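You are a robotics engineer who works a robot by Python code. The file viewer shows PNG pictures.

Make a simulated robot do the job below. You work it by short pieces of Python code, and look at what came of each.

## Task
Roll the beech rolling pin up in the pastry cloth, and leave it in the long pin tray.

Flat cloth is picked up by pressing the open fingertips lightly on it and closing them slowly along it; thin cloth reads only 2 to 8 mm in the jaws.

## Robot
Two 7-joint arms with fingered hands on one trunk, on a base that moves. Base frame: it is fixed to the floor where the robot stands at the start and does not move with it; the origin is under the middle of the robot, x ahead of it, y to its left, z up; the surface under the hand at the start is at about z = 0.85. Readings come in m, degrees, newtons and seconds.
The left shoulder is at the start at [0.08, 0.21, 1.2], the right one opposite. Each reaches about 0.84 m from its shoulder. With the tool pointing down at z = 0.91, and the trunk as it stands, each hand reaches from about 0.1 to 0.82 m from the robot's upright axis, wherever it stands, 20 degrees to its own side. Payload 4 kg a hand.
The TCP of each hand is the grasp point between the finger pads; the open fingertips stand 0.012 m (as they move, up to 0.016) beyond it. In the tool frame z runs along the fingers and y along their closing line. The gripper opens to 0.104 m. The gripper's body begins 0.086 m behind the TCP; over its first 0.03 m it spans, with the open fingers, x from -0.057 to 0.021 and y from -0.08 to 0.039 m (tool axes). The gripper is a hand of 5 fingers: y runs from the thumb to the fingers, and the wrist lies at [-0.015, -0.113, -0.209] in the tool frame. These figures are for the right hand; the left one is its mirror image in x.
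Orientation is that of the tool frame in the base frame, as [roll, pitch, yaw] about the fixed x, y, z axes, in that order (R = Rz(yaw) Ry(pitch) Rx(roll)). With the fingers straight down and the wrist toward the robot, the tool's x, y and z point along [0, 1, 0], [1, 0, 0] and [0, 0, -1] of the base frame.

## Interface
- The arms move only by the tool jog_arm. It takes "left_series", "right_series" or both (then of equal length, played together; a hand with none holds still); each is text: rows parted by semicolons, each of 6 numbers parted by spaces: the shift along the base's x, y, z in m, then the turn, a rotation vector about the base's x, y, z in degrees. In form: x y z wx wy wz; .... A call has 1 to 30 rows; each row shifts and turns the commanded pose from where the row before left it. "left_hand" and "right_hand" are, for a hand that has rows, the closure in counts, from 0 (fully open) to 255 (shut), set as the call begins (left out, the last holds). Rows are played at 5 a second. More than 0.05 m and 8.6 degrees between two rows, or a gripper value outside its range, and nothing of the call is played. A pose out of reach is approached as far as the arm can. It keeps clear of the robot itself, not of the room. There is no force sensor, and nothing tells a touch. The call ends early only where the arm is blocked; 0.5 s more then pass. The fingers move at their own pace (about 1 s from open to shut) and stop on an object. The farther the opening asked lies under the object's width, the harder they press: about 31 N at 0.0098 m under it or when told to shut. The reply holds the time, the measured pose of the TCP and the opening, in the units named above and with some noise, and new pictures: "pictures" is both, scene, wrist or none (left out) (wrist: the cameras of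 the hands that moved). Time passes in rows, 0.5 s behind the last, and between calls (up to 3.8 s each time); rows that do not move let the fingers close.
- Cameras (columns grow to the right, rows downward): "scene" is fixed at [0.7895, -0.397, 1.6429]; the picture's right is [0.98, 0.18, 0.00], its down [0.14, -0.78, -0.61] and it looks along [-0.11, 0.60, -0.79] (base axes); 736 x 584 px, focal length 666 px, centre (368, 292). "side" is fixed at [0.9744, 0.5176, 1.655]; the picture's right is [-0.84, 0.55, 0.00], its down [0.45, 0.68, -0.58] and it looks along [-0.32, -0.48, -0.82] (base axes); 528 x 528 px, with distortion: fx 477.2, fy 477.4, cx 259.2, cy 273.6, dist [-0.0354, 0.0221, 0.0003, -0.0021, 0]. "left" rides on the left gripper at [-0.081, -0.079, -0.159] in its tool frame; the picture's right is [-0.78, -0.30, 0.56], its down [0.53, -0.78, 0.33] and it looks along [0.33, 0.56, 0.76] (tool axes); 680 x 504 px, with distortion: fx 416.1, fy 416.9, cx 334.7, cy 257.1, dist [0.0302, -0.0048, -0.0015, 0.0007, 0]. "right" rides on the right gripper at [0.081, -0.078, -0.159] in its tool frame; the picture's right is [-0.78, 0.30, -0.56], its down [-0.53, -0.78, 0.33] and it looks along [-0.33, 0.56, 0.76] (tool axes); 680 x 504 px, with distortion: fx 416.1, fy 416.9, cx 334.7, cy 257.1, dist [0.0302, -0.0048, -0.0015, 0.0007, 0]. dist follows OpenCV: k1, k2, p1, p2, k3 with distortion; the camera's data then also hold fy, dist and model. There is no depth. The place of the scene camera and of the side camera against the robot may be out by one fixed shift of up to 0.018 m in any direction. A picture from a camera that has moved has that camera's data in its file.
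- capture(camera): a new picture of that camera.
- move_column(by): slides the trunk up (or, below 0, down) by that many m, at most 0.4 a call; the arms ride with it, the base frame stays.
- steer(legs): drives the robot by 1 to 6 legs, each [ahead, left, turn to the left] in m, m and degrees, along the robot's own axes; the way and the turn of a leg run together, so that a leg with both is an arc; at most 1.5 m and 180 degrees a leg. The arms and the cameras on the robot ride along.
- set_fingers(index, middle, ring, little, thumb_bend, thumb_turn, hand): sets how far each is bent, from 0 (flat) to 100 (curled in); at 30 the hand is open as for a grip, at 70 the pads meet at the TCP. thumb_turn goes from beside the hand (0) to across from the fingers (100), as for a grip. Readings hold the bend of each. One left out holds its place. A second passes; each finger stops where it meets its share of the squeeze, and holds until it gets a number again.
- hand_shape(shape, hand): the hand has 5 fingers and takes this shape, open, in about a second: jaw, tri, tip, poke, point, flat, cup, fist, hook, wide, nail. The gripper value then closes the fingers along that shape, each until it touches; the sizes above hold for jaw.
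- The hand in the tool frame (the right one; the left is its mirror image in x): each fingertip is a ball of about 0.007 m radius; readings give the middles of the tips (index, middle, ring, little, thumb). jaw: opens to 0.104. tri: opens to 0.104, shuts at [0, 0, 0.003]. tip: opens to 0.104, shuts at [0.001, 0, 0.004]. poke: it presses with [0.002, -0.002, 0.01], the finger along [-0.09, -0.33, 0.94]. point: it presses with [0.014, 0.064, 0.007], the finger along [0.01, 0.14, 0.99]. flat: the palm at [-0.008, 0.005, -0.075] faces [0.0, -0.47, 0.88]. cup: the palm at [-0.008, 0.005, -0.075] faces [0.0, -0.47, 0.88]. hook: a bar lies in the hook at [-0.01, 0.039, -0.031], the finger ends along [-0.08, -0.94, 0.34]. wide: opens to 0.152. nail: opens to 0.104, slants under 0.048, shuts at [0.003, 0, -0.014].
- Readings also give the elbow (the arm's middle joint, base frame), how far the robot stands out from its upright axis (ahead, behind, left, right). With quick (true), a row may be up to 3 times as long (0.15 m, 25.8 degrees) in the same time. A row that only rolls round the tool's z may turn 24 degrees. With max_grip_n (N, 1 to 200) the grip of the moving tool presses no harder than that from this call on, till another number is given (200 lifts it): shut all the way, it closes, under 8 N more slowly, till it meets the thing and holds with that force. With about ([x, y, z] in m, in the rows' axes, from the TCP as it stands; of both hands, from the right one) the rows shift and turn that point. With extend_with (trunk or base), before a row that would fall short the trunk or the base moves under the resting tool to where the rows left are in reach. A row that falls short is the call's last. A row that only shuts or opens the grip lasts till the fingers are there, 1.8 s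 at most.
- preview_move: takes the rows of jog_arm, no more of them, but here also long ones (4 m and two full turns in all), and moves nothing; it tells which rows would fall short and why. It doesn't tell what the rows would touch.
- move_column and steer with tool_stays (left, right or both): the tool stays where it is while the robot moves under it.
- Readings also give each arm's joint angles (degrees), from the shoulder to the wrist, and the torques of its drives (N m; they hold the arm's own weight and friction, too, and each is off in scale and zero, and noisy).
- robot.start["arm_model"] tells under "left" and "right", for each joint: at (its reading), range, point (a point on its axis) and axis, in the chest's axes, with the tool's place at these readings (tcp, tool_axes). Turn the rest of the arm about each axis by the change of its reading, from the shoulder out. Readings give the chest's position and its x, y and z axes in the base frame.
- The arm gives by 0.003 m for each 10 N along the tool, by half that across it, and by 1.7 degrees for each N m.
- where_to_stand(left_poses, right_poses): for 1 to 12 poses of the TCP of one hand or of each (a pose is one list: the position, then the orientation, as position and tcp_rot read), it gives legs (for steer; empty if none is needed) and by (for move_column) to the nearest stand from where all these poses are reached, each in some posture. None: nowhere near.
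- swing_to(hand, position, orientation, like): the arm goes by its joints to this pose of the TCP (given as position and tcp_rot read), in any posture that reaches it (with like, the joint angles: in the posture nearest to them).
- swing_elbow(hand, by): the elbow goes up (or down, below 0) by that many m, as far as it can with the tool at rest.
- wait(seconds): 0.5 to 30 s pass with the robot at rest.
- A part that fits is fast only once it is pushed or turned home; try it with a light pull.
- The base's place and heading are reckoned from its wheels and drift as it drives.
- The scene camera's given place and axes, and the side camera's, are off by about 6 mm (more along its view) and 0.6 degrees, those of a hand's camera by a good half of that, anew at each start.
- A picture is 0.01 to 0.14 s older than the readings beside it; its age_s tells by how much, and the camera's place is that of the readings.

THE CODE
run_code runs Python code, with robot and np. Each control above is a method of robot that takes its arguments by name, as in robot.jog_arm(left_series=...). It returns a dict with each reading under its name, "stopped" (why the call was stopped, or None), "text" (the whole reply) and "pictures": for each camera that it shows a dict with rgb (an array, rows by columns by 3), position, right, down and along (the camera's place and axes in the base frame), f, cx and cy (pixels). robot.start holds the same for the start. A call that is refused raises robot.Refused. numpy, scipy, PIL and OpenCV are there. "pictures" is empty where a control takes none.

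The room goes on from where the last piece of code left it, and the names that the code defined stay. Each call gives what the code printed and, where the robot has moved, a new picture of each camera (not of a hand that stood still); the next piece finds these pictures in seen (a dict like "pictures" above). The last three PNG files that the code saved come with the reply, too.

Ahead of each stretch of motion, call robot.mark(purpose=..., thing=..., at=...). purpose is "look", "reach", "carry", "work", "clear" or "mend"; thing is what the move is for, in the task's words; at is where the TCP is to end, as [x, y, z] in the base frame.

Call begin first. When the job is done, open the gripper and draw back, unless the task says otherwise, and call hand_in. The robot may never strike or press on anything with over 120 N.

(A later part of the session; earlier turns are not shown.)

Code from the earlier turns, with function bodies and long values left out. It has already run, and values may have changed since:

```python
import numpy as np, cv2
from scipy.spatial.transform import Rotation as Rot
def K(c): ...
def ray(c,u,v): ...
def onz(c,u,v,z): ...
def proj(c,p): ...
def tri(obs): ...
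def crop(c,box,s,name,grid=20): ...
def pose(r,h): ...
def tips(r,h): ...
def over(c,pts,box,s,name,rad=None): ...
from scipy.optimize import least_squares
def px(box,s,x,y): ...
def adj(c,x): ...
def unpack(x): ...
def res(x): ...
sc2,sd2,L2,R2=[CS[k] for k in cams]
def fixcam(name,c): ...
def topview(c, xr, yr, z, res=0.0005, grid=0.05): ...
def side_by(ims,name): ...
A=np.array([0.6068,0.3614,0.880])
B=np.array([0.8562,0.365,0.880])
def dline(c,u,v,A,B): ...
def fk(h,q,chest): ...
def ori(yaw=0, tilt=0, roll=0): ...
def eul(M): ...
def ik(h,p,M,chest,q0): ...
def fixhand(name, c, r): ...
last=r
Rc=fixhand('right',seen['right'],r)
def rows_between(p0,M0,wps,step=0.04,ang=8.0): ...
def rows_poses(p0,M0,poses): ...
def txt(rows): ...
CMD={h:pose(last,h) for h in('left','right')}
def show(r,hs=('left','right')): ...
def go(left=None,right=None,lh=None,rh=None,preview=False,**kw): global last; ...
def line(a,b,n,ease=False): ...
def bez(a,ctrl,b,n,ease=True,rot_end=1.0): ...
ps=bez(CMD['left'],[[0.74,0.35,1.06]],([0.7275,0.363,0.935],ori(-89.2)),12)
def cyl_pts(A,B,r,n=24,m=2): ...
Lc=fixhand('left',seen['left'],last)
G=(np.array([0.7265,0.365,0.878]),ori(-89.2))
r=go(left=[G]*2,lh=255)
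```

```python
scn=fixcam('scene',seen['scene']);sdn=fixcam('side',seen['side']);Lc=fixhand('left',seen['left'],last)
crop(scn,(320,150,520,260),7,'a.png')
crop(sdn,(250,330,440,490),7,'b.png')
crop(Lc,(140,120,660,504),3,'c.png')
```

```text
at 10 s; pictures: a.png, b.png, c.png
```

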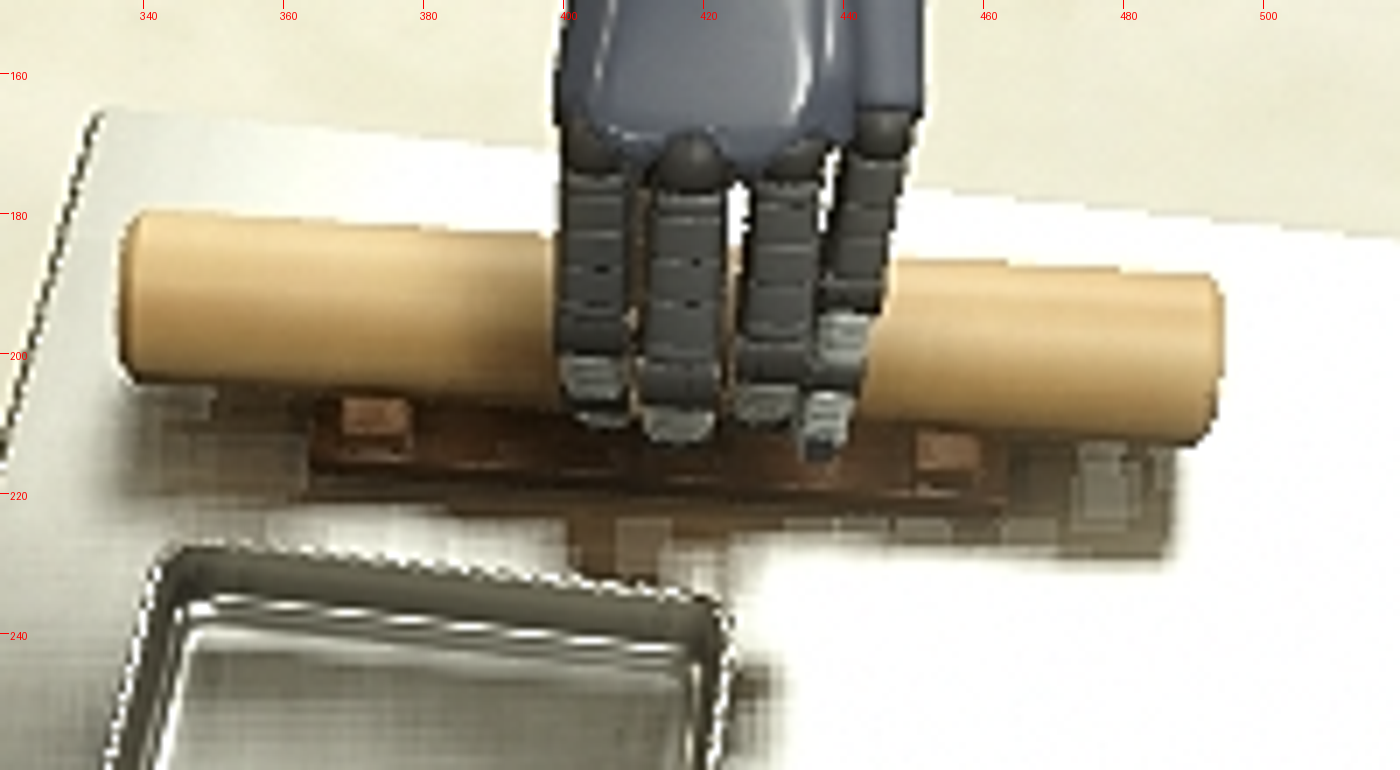

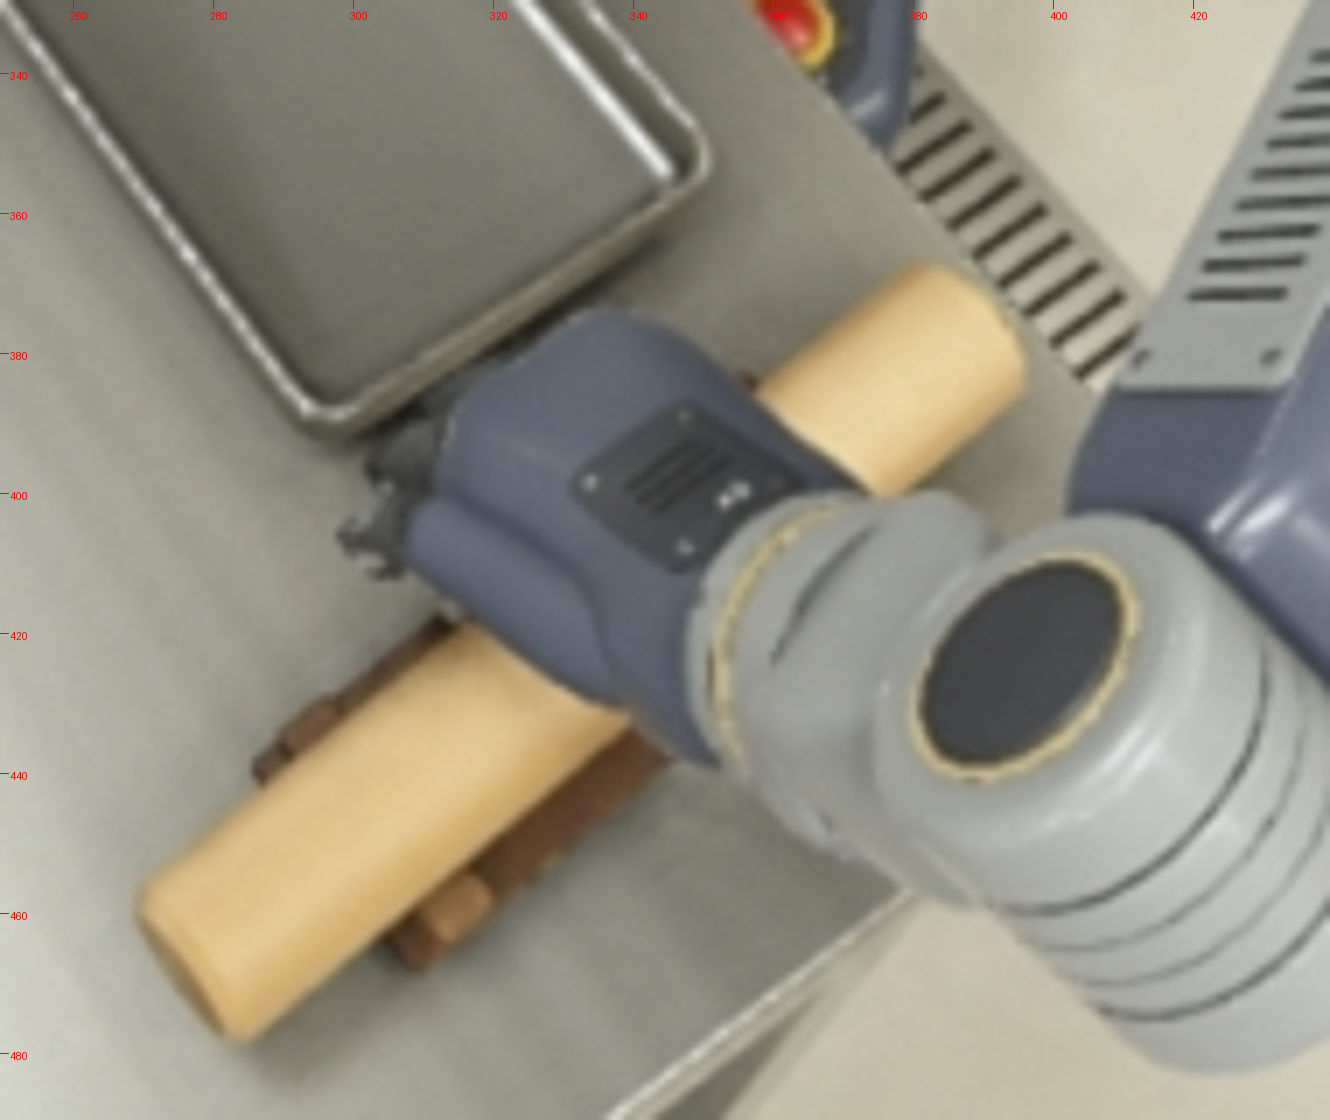

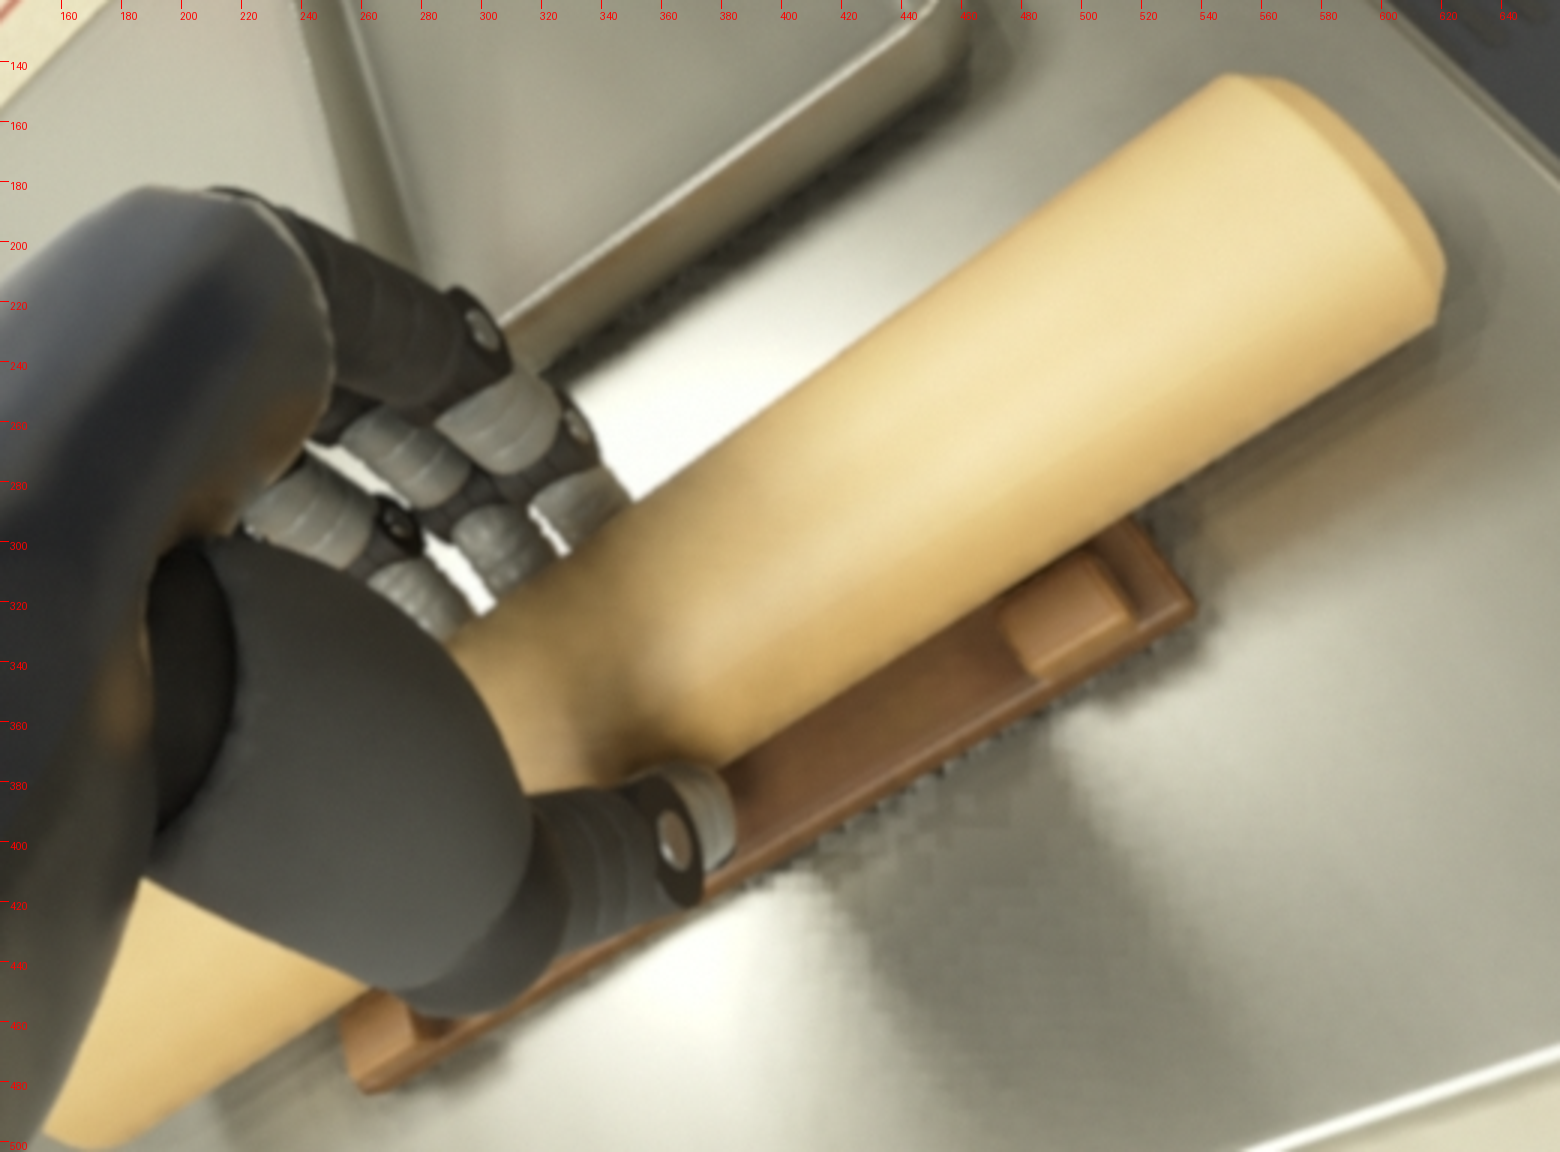

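```python
A1,e1=tri([(scn,336.8,191.8),(sdn,388.7,374.7)]);B1,e2=tri([(scn,493.3,200.8),(sdn,275,468.5)])
print(A1,e1,B1,e2)
def fit_pin(views,A0,B0,r=0.02):
    # views: list of (cam,[(u,v)...]) silhouette points; keeps the ends' along-axis places
    A0=np.array(A0);B0=np.array(B0);d=(B0-A0)/np.linalg.norm(B0-A0);u=np.cross(d,[0,0,1]);u/=np.linalg.norm(u);v=np.cross(u,d)
    def ends(x): return A0+x[0]*u+x[1]*v,B0+x[2]*u+x[3]*v
    def f(x):
        a,b=ends(x)
        return np.array([(abs(dline(c,*p,a,b))-r)*1000 for c,pp in views for p in pp]+list(x*100))
    o=least_squares(f,np.zeros(4),x_scale=0.01);return ends(o.x),np.round(o.fun,1)
lp=[px((140,120),3,*q) for q in[(640,498),(1200,88),(750,750),(1420,330),(150,1133),(350,997)]]
sp=[px((320,150),7,*q) for q in[(200,213),(1150,273),(200,386),(1150,443)]]
(A2,B2),e=fit_pin([(Lc,lp),(scn,sp)],A1,B1);print(A2,B2,e)
p,M=pose(last,'left')
pinT=[M.T@(A2-p),M.T@(B2-p)];print('in tool',pinT,(pinT[0]+pinT[1])/2,np.degrees(np.arctan2(*(pinT[1]-pinT[0])[[1,0]])))
```

```text
[0.6068 0.3596 0.877 ] [0.0003, 0.0003] [0.8561 0.3801 0.8767] [0.0002, 0.0002]
[0.6068 0.3606 0.8761] [0.8561 0.3801 0.8758] [-0.7 -0.3 -0.1 -0.5  0.4 -0.8 -0.3 -0.9 -0.5 -1.  -0.1 -0.1  0.  -0.1]
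in tool [array([-0.1185,  0.0035,  0.0043]), array([ 0.1311, -0.0116,  0.0033])] [ 0.0063 -0.0041  0.0038] -3.4618662769212687
at 10 s; pictures: none, as the robot has not moved
```

```python
robot.mark(purpose='carry',thing='beech rolling pin',at=[0.978,-0.117,0.875])
r=go(left=line(CMD['left'],([0.7265,0.365,0.925],G[1]),4,True));show(r,['left']);print(r['left_fingertips'])
```

```text
t 11.6 stopped None chest [0.3634, -0.1062, 1.1993]
left [0.7251, 0.3653, 0.9272] [179.8, 0.3, 1.1] gap 0.0285 elbow [0.4491, 0.3875, 1.1075] 
   q [84.1, 73.2, -76.9, 65.5, 105.3, -105.7, -103.6] tq [0.24, 16.22, 6.67, 1.53, 1.06, -0.36, -0.02] 
   bend [58.0, 59.0, 60.0, 45.0, 55.0, 100.0]
[[-0.0049, 0.021, 0.0037], [0.0114, 0.0223, 0.004], [0.027, 0.0211, 0.0001], [0.042, 0.0411, -0.0124], [-0.0021, -0.0269, 0.0033]]
at 12 s; pictures: scene, left, side
```

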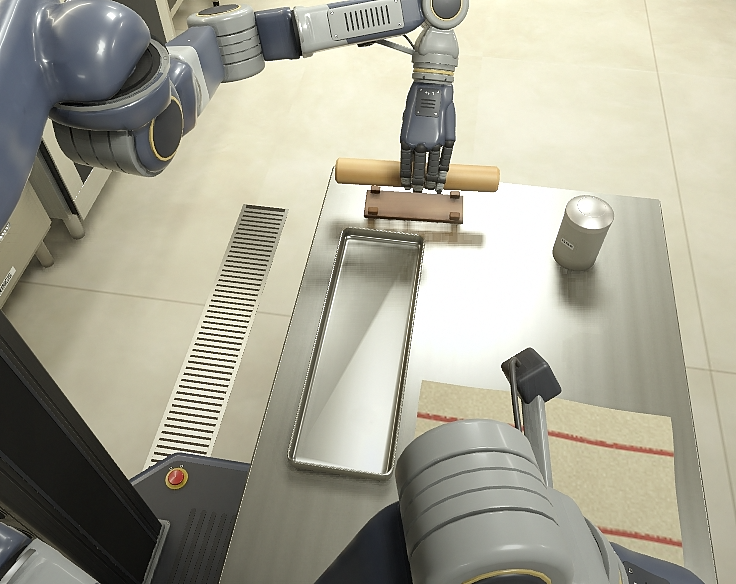

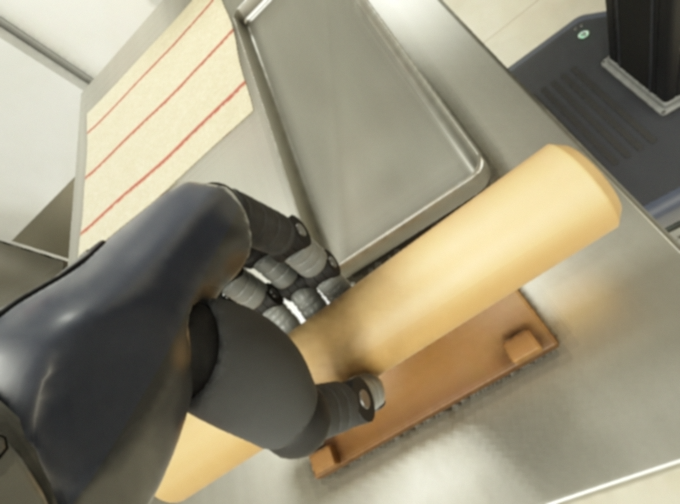

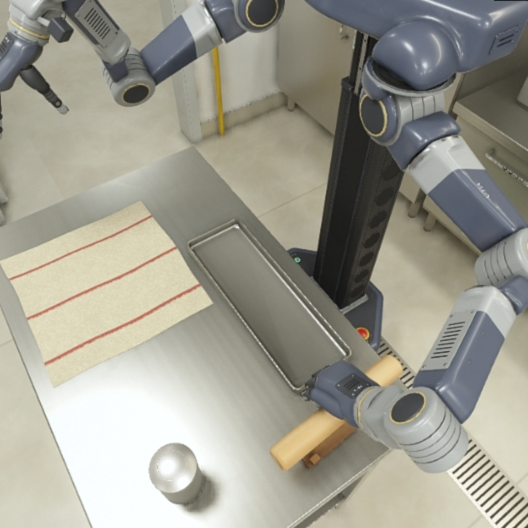

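```python
Mp=ori(-3.7)
cT=(pinT[0]+pinT[1])/2
XP=0.975;YP=-0.111
tgt=np.array([XP,YP,0.872])-Mp@cT
print(tgt,Mp@pinT[0]+tgt,Mp@pinT[1]+tgt)
ps=bez(CMD['left'],[[0.76,0.15,0.97],[0.95,-0.10,0.95]],(tgt+[0,0,0.022],Mp),18,rot_end=0.9)
dm=min(np.linalg.norm((p+M@(pinT[0]+(pinT[1]-pinT[0])*t))[:2]-[0.986,0.314]) for p,M in ps for t in np.linspace(0,1,11))
print('shaker dist',dm,np.abs(rows_poses(*CMD['left'],ps)).max(0),np.linalg.norm(rows_poses(*CMD['left'],ps)[:,:3],axis=1).max())
go(left=ps,preview=True)
```

```text
[ 0.9786 -0.1176  0.8758] [ 0.9745 -0.236   0.8715] [0.9755 0.014  0.8725]
shaker dist 0.11127138175979616 [0.0199 0.0346 0.0121 0.     0.     5.2778] 0.0389841261181125
every row is in reach
left fingertips at the last pose, as now bent (base frame): [[0.998, -0.124, 0.896], [0.999, -0.108, 0.896], [0.999, -0.092, 0.9], [1.02, -0.079, 0.912], [0.95, -0.118, 0.897]]
at 12 s; pictures: scene, side
```

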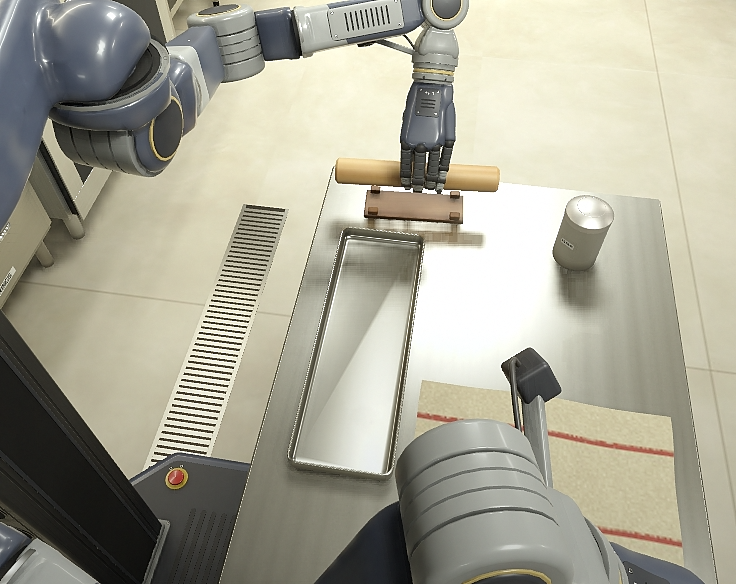

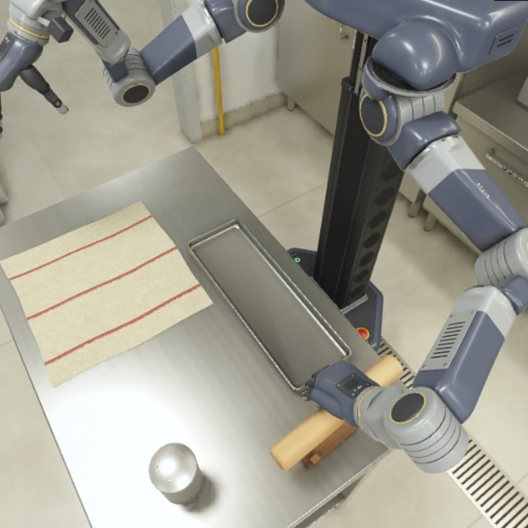

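```python
r=go(left=ps);show(r,['left']);print(r['left_fingertips'])
Lc=fixhand('left',seen['left'],last);scn=fixcam('scene',seen['scene']);sdn=fixcam('side',seen['side'])
p,M=pose(last,'left');Aw,Bw=p+M@pinT[0],p+M@pinT[1];print(Aw,Bw)
over(sdn,cyl_pts(Aw,Bw,0.02,16,2),(0,180,240,400),5,'a.png')
side_by([topview(Lc,(0.85,1.15),(-0.32,0.1),0.8505),topview(scn,(0.85,1.15),(-0.32,0.1),0.8505)],'b.png')
```

```text
t 16.3 stopped None chest [0.3653, -0.1084, 1.2002]
left [0.9761, -0.1171, 0.8994] [-179.8, 0.2, 86.5] gap 0.0285 elbow [0.7125, 0.1689, 1.0912] 
   q [9.5, 69.2, -78.6, 69.1, 35.8, -71.0, 58.0] tq [0.55, 17.32, 6.62, 2.58, -0.74, 0.6, -0.02] 
   bend [58.0, 58.0, 60.0, 45.0, 55.0, 100.0]
[[-0.0049, 0.021, 0.0037], [0.0114, 0.0223, 0.004], [0.027, 0.0211, 0.0001], [0.042, 0.0411, -0.0124], [-0.0003, -0.0267, 0.0032]]
[ 0.9723 -0.2356  0.8955] [0.9725 0.0145 0.8957]
at 16 s; pictures: scene, left, side, a.png, b.png
```

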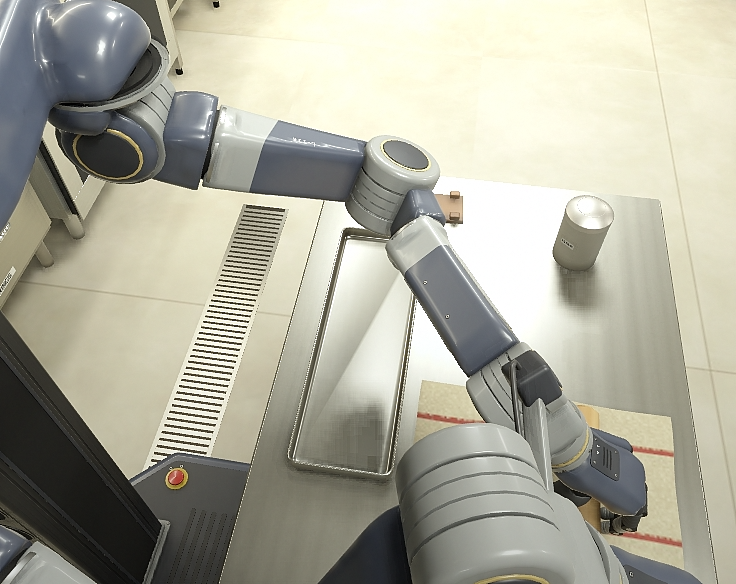

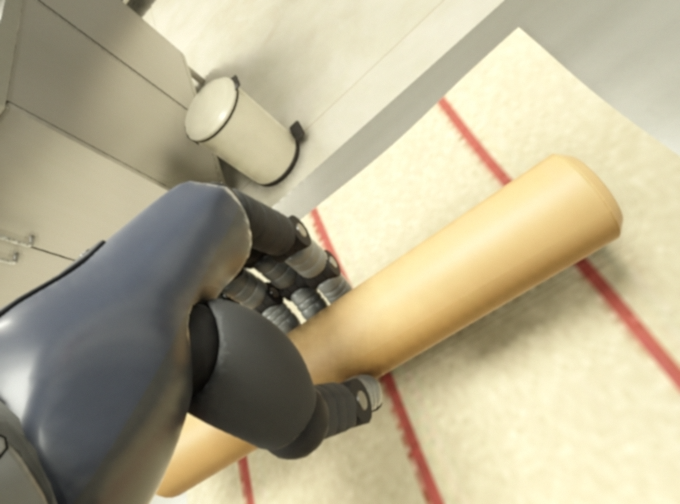

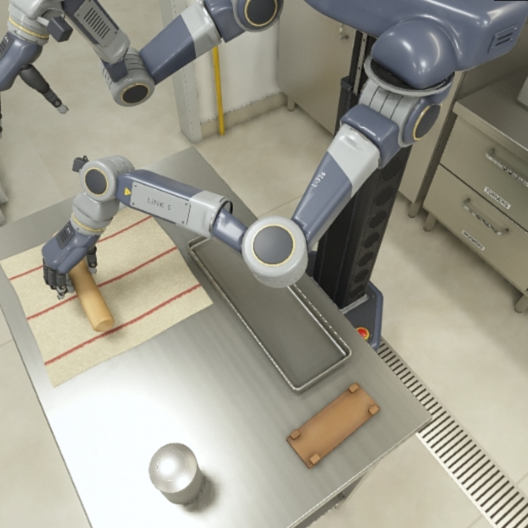

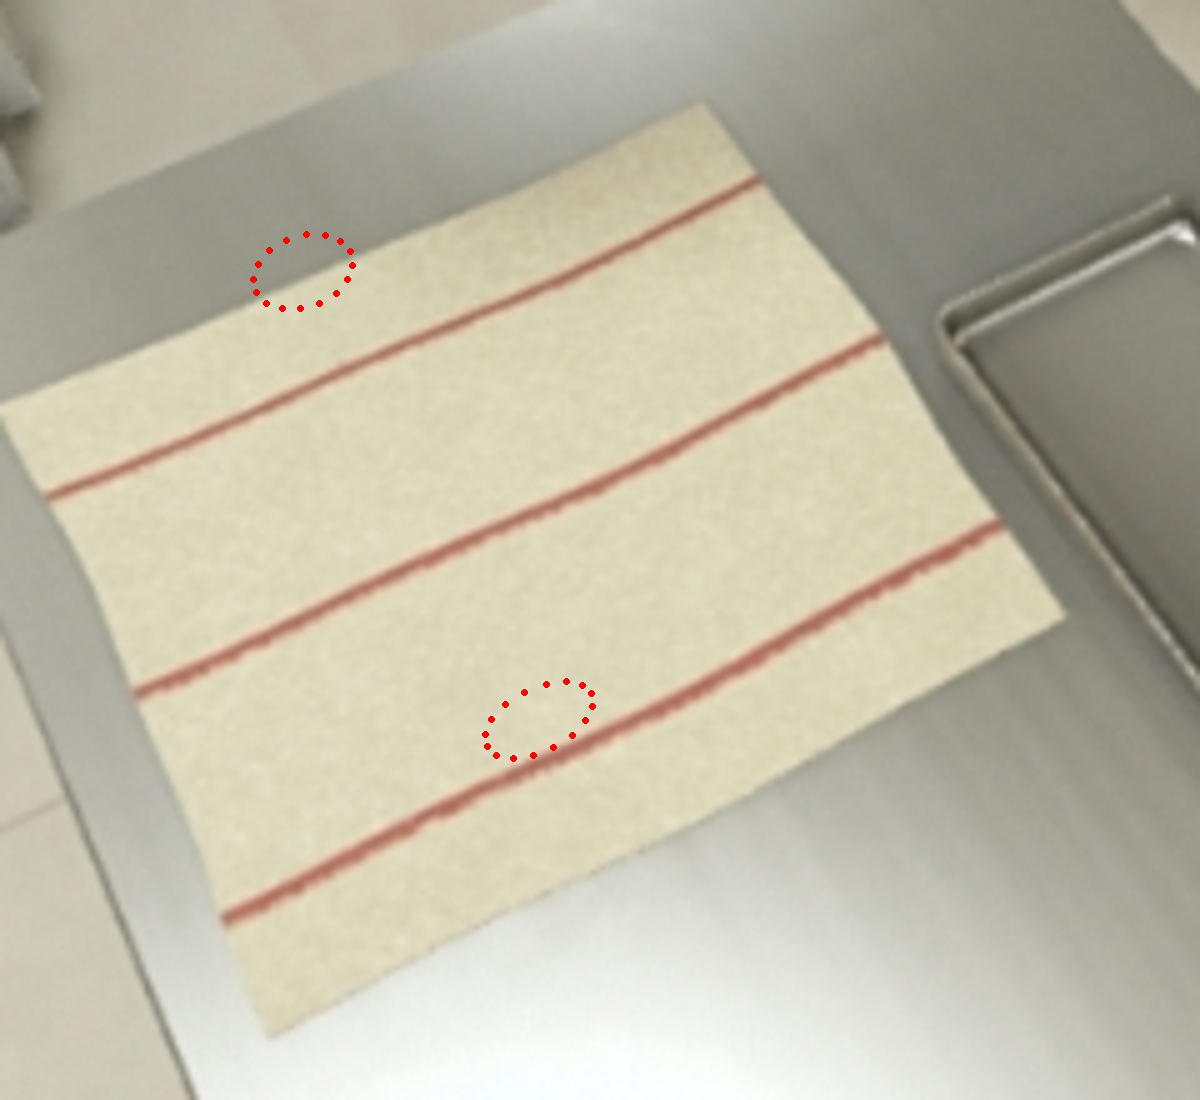

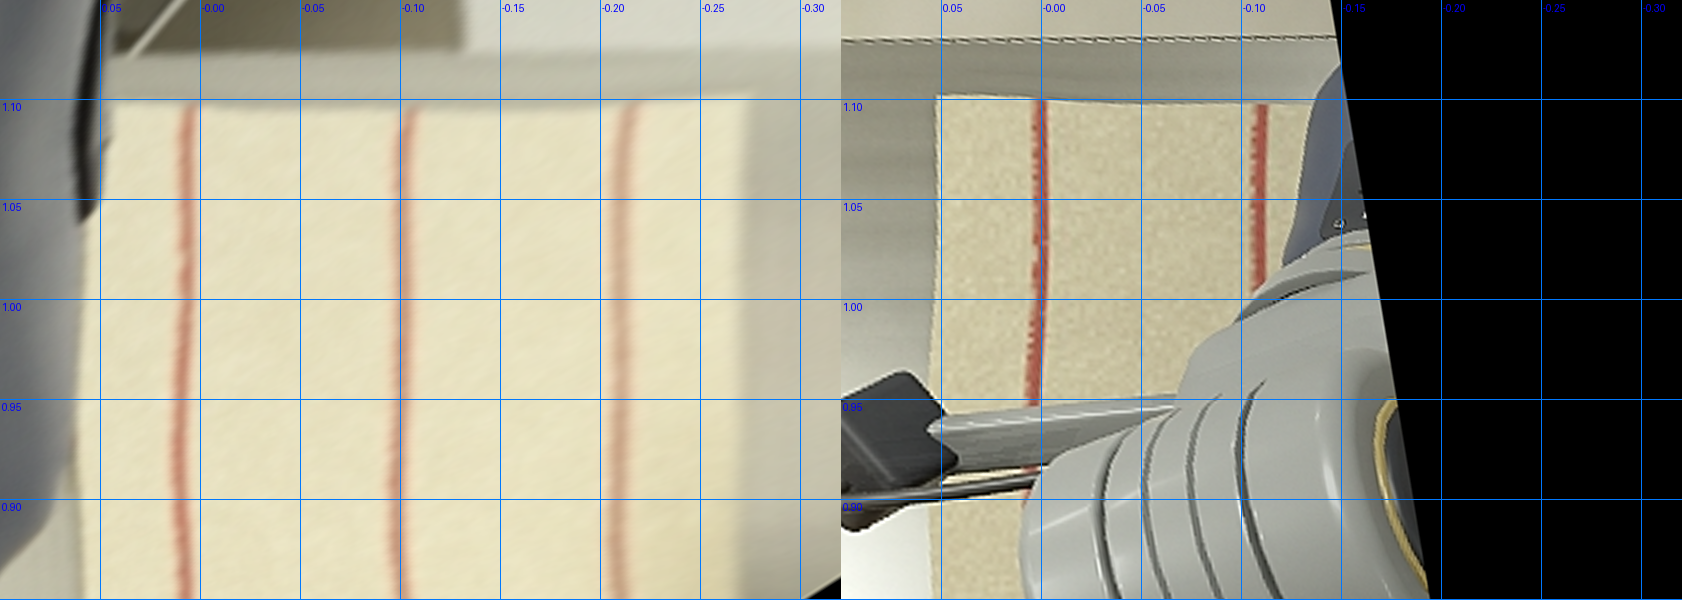

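```python
def cur():
    global Lc,Rc,scn,sdn
    scn=fixcam('scene',seen['scene']);sdn=fixcam('side',seen['side'])
    if 'left' in seen: Lc=fixhand('left',seen['left'],last)
    if 'right' in seen: Rc=fixhand('right',seen['right'],last)
cur();print(seen.keys())
over(Lc,cyl_pts(Aw,Bw,0.02,16,3),(0,0,680,504),2,'a.png')
side_by([topview(Lc,(0.85,1.15),(-0.32,0.1),0.8505),topview(Lc,(0.85,1.15),(-0.32,0.1),0.8955)],'b.png')
for z in (0.848,0.851,0.854):
    print(z,onz(Lc,520,27.5,z),onz(Lc,442.5,98.5,z),onz(Lc,314,209,z))
print(tri([(Lc,520,27.5),(R2,382.7,123),(sd2,-0.5,261)]),tri([(Lc,442.5,98.5),(R2,357,103.5),(sd2,9,278.7)]))
```

```text
dict_keys(['scene', 'right', 'left', 'side'])
0.848 [ 1.1031 -0.2821  0.848 ] [ 1.0993 -0.2249  0.848 ] [ 1.097  -0.1134  0.848 ]
0.851 [ 1.1001 -0.2808  0.851 ] [ 1.0964 -0.2244  0.851 ] [ 1.0941 -0.1146  0.851 ]
0.854 [ 1.0971 -0.2795  0.854 ] [ 1.0934 -0.224   0.854 ] [ 1.0912 -0.1157  0.854 ]
(array([ 1.1044, -0.2806,  0.8493]), [0.0023, 0.002, 0.0005]) (array([ 1.1006, -0.2239,  0.8485]), [0.0016, 0.0016, 0.0007])
at 16 s; pictures: a.png, b.png
```

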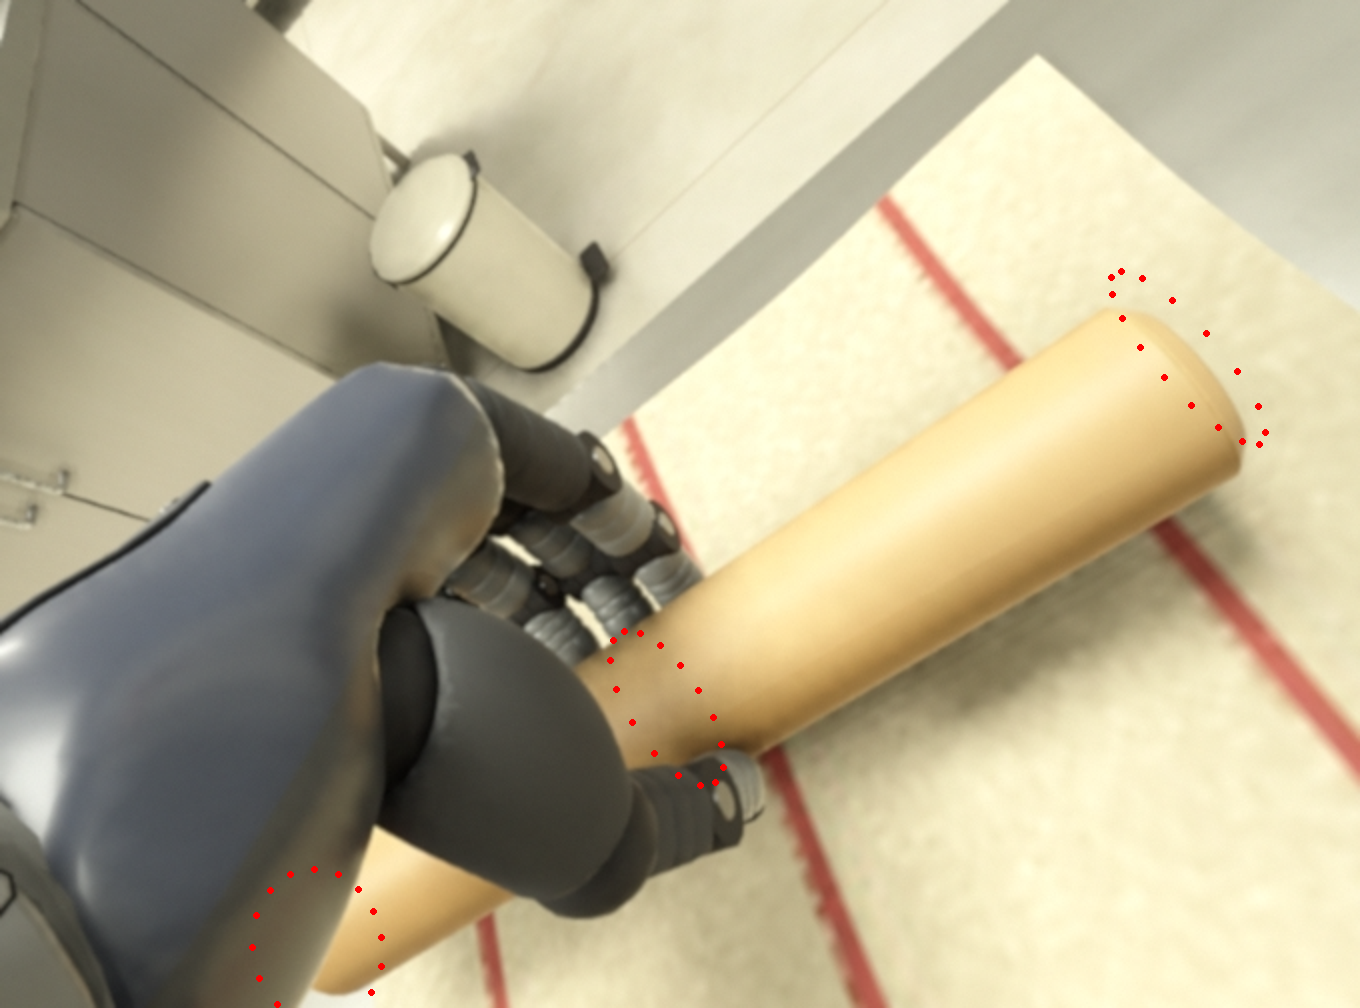

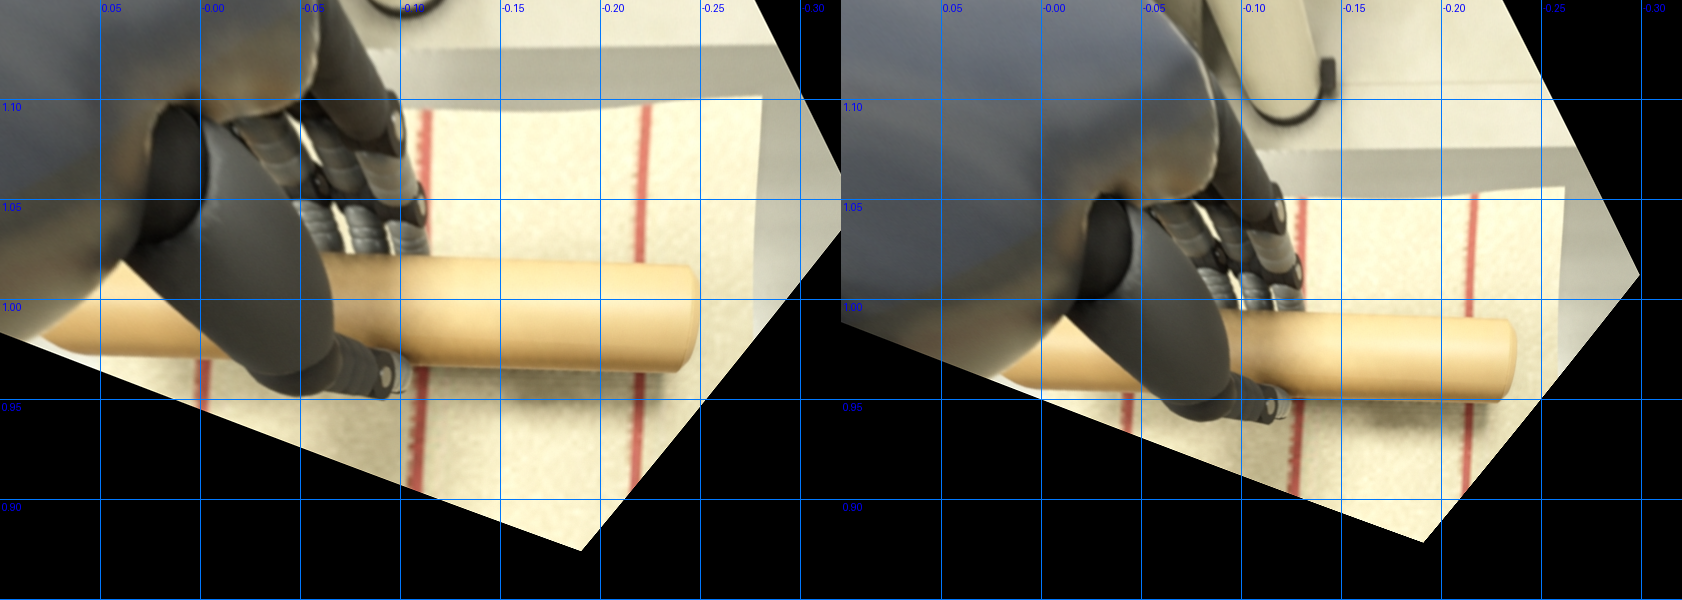

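```python
def sil(c,pts_pairs):
    # refine silhouette points: strongest colour edge on the segment between an inside and an outside pixel
    from scipy.ndimage import map_coordinates,gaussian_filter1d
    out=[]
    for a,b in pts_pairs:
        t=np.linspace(0,1,200);u=a[0]+(b[0]-a[0])*t;v=a[1]+(b[1]-a[1])*t
        col=np.stack([map_coordinates(c['rgb'][...,k].astype(float),[v,u],order=1) for k in range(3)],1)
        g=np.linalg.norm(gaussian_filter1d(col,4,axis=0,order=1),axis=1);i=g[10:-10].argmax()+10
        out.append((u[i],v[i]))
    return out
lp=sil(Lc,[((530,180),(522,165)),((430,245),(421,231)),((375,282),(367,268)),((600,240),(607,255)),((450,332),(457,346)),((400,360),(407,374)),((195,478),(202,493)),((228,458),(235,472))])
sp=sil(sdn,[((80,295),(68,301)),((92,320),(82,326)),((96,295),(106,289)),((106,315),(117,309))])
(A2,B2),e=fit_pin([(Lc,lp),(sdn,sp)],Aw,Bw);print(A2,B2,e)
(A3,B3),e=fit_pin([(Lc,lp)],Aw,Bw);print(A3,B3,e)
over(sdn,cyl_pts(A2,B2,0.02,16,2),(0,200,200,400),6,'a.png')
```

```text
[ 0.9707 -0.2356  0.8909] [0.9794 0.0145 0.889 ] [-0.4 -0.1 -0.  -0.9  0.1  0.3  0.1 -0.1 -1.4  1.  -0.5  0.2 -0.2 -0.5
  0.7 -0.7]
[ 0.9721 -0.2356  0.888 ] [0.9771 0.0145 0.8949] [-0.1 -0.1 -0.2 -0.7  0.2  0.4 -0.1 -0.2 -0.  -0.7  0.5 -0.1]
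at 16 s; pictures: a.png
```

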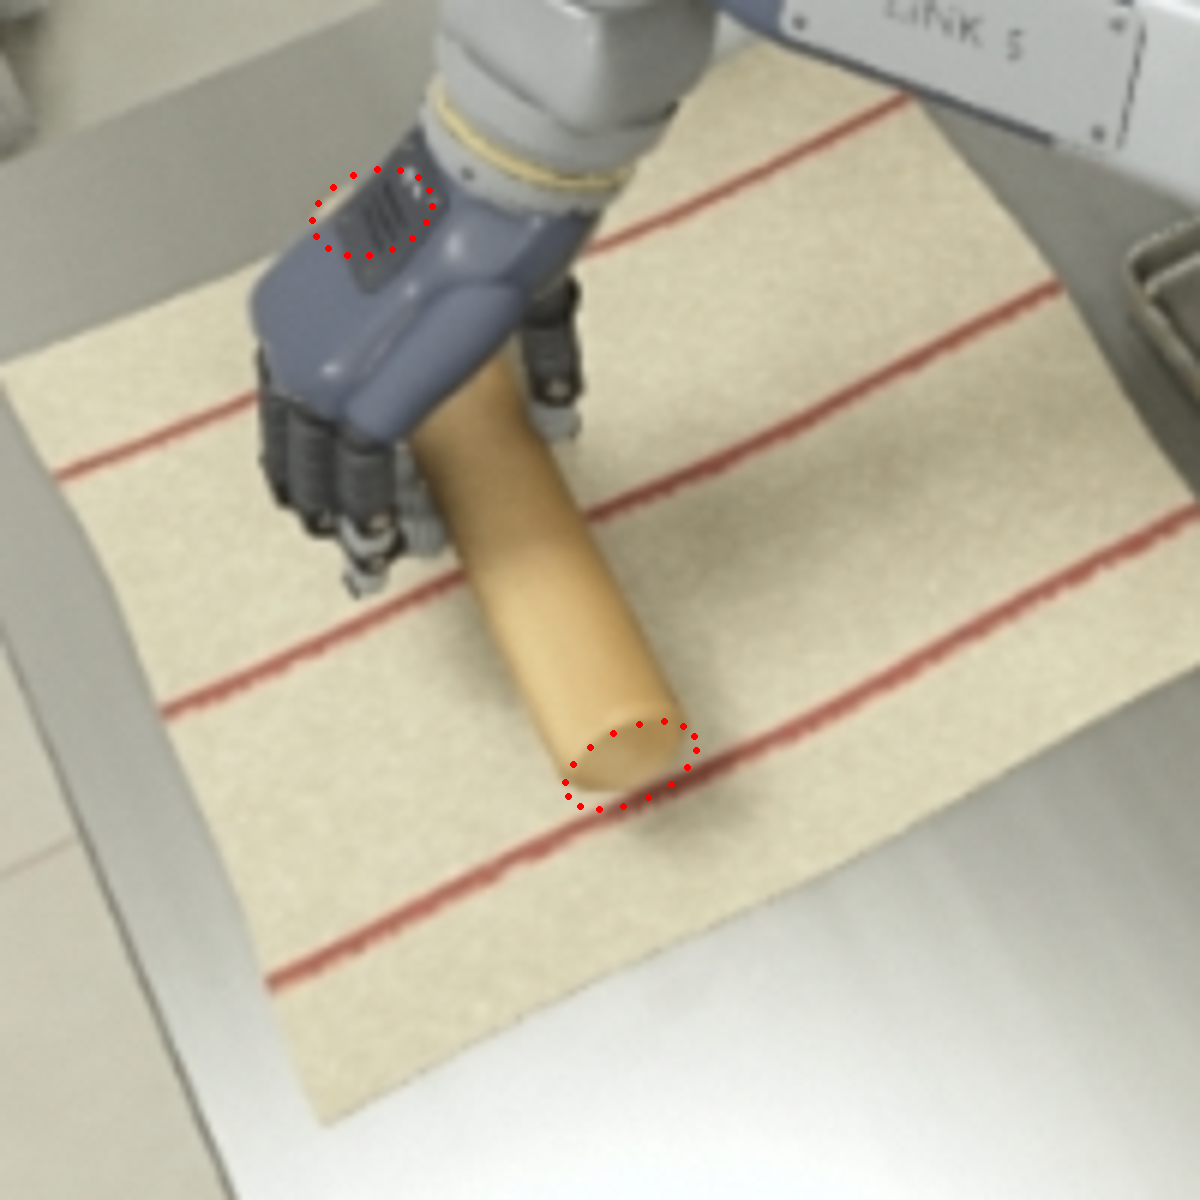

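```python
def jac(h,r):
    q=np.array(r[h+'_joint angles'],float);p0,M0,_=fk(h,q,np.zeros(3));J=np.zeros((6,7))
    for i in range(7):
        dq=q.copy();dq[i]+=0.01;p,M,_=fk(h,dq,np.zeros(3))
        J[:3,i]=(p-p0)/np.radians(0.01);J[3:,i]=Rot.from_matrix(M@M0.T).as_rotvec()/np.radians(0.01)
    return J
def dforce(h,r0,r1):
    J=jac(h,r1);dt=np.array(r1[h+'_joint torques'])-np.array(r0[h+'_joint torques'])
    w=1/np.array([.4,.5,.4,.3,.1,.1,.05])
    F=np.linalg.lstsq((J[:3].T)*w[:,None],dt*w,rcond=None)[0]
    return -F   # force on the hand
r0=last
Mp=ori(-2.2)
pp=CMD['left'][0]+[0.001,-0.0005,-0.0215]
r=go(left=line(CMD['left'],(pp,Mp),4,True));show(r,['left']);print(r['left_fingertips'],dforce('left',r0,r))
```

```text
t 17.6 stopped None chest [0.365, -0.1099, 1.1995]
left [0.9771, -0.1172, 0.8776] [-180.0, 0.0, 88.0] gap 0.0285 elbow [0.7116, 0.1642, 1.0822] 
   q [8.8, 67.9, -80.6, 67.1, 34.3, -69.1, 60.8] tq [0.13, 17.04, 6.76, 2.34, -0.74, 0.66, -0.06] 
   bend [58.0, 58.0, 60.0, 45.0, 55.0, 100.0]
[[-0.0049, 0.021, 0.0037], [0.0114, 0.0223, 0.004], [0.027, 0.0211, 0.0001], [0.042, 0.0411, -0.0124], [-0.0003, -0.0267, 0.0032]] [-0.455   0.3127  0.6846]
at 18 s; pictures: scene, left, side
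```

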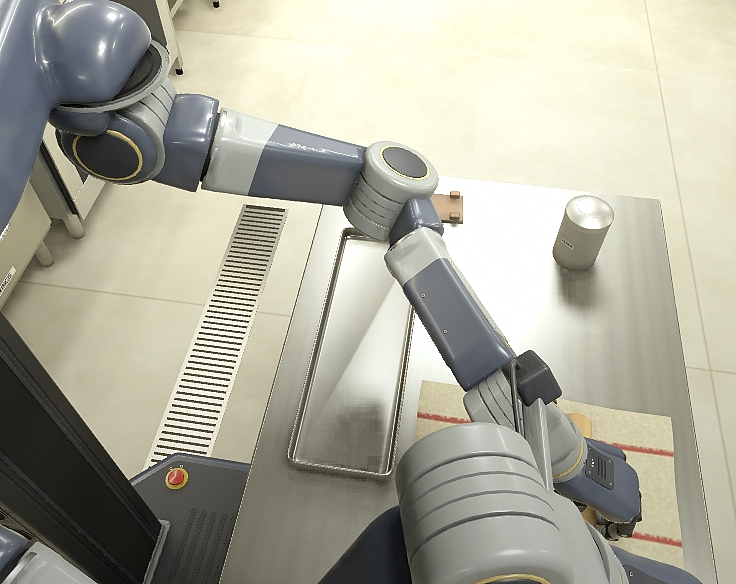

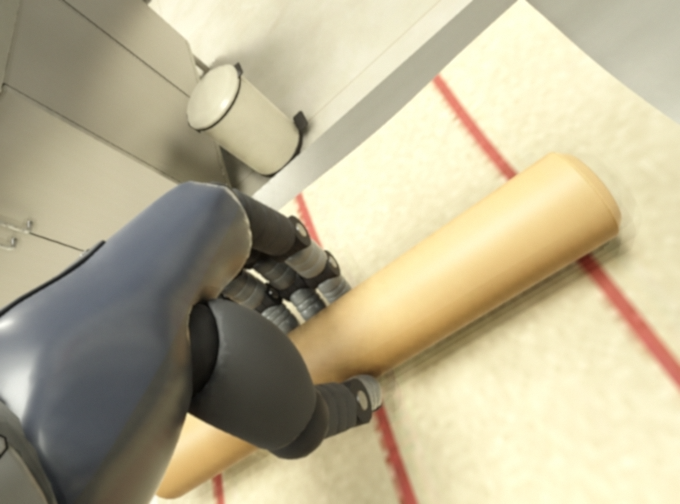

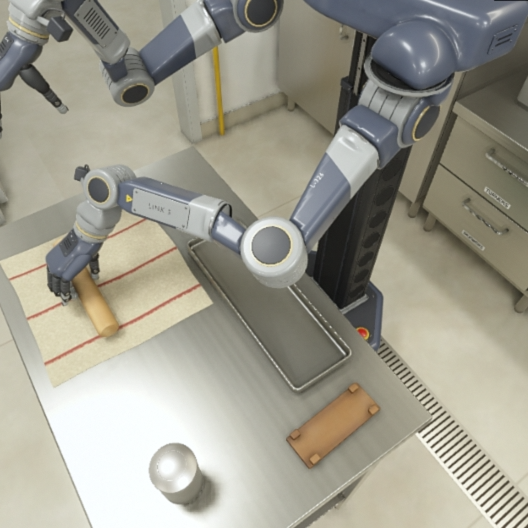

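```python
r1=last
pp=CMD['left'][0]+[0,0,-0.0015]
r=go(left=[(pp,Mp)]);print(r['left_position'],r['left_joint torques'],dforce('left',r0,r))
robot.mark(purpose='clear',thing='beech rolling pin',at=[0.98,-0.117,0.93])
r=go(left=[(pp,Mp)]*2,lh=110);show(r,['left']);print(r['left_fingertips'],dforce('left',r0,r))
```

```text
[0.9787, -0.1177, 0.8772] [0.59, 17.3, 6.23, 2.44, -0.67, 0.43, -0.04] [ 0.5199 -0.4709  0.3003]
t 19.8 stopped None chest [0.3648, -0.1099, 1.1995]
left [0.9787, -0.1177, 0.8776] [-180.0, 0.0, 88.0] gap 0.0606 elbow [0.7105, 0.1608, 1.0822] 
   q [8.7, 67.8, -80.6, 66.9, 34.2, -69.0, 60.7] tq [0.64, 16.38, 5.95, 2.27, -0.6, 0.43, -0.02] 
   bend [47.0, 47.0, 48.0, 43.0, 46.0, 100.0]
[[-0.007, 0.0352, 0.0043], [0.0117, 0.0372, 0.0038], [0.0266, 0.0378, -0.0009], [0.0434, 0.0433, -0.0134], [-0.0003, -0.0385, 0.0021]] [-0.0273 -0.135   1.985 ]
at 20 s; pictures: scene, left, side
```

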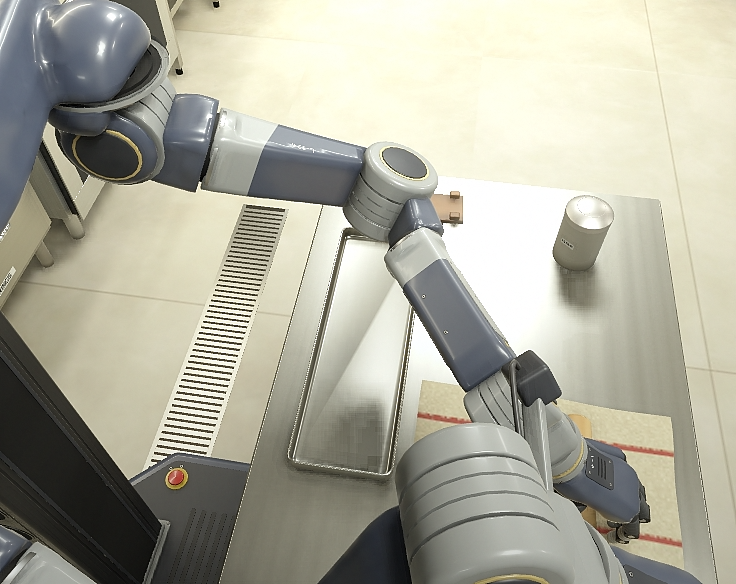

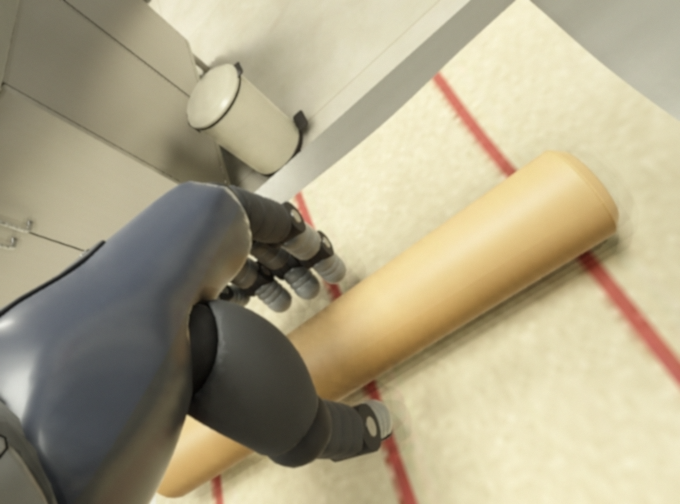

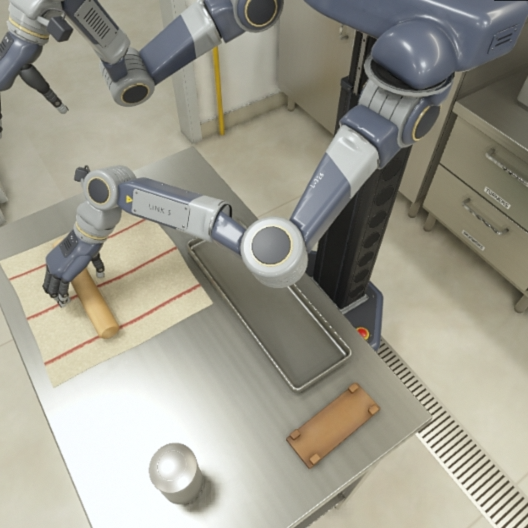

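```python
Mq=ori(0,1.5)
PL=np.array([1.063,0.014,0.885]);PR=np.array([1.063,-0.238,0.885])
CMD['right']=pose(last,'right')
a=CMD['left']
pl=bez(a,[a[0]+[0,0,0.075],[1.02,-0.02,0.95],[1.063,0.014,0.93]],(PL,Mq),13)
pr=bez(CMD['right'],[[1.0,-0.31,1.08],[1.06,-0.27,0.96]],(PR,Mq),13)
for (p,M),(q,N) in zip(pl,pr):
    cl=p+M@[-0.081,-0.079,-0.159];cr=q+N@[0.081,-0.078,-0.159]
    print(p,q,round(np.linalg.norm(cl-cr),3),round(np.linalg.norm(cl-q),3))
go(left=pl,right=pr,preview=True)
```

```text
[ 0.9799 -0.1173  0.8849] [ 0.9396 -0.288   1.1222] 0.241 0.128
[ 0.9814 -0.114   0.8978] [ 0.9531 -0.2909  1.1102] 0.215 0.125
[ 0.9849 -0.1062  0.9113] [ 0.9683 -0.2925  1.0944] 0.186 0.129
[ 0.9909 -0.0938  0.9229] [ 0.9841 -0.2922  1.0754] 0.158 0.142
[ 0.9989 -0.0779  0.9311] [ 0.9996 -0.29    1.0537] 0.134 0.161
[ 1.0086 -0.0604  0.9355] [ 1.0142 -0.2858  1.0302] 0.115 0.182
[ 1.0192 -0.0426  0.9364] [ 1.0273 -0.28    1.0057] 0.104 0.202
[ 1.0303 -0.0256  0.9339] [ 1.0386 -0.2731  0.981 ] 0.099 0.221
[ 1.0412 -0.0104  0.9281] [ 1.0477 -0.2655  0.957 ] 0.099 0.235
[1.0511 0.0017 0.9191] [ 1.0547 -0.2576  0.9346] 0.1 0.244
[1.0584 0.0097 0.9074] [ 1.0594 -0.2501  0.9146] 0.099 0.248
[1.0621 0.0133 0.8951] [ 1.062  -0.2433  0.8978] 0.095 0.248
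[1.063 0.014 0.885] [ 1.063 -0.238  0.885] 0.09 0.247
every row is in reach
left fingertips at the last pose, as now bent (base frame): [[1.097, 0.008, 0.883], [1.098, 0.025, 0.883], [1.098, 0.041, 0.887], [1.104, 0.057, 0.901], [1.023, 0.014, 0.882]]
right fingertips at the last pose, as now bent (base frame): [[1.119, -0.23, 0.884], [1.12, -0.247, 0.883], [1.12, -0.264, 0.887], [1.117, -0.279, 0.906], [1.002, -0.236, 0.882]]
at 20 s; pictures: scene, side
```

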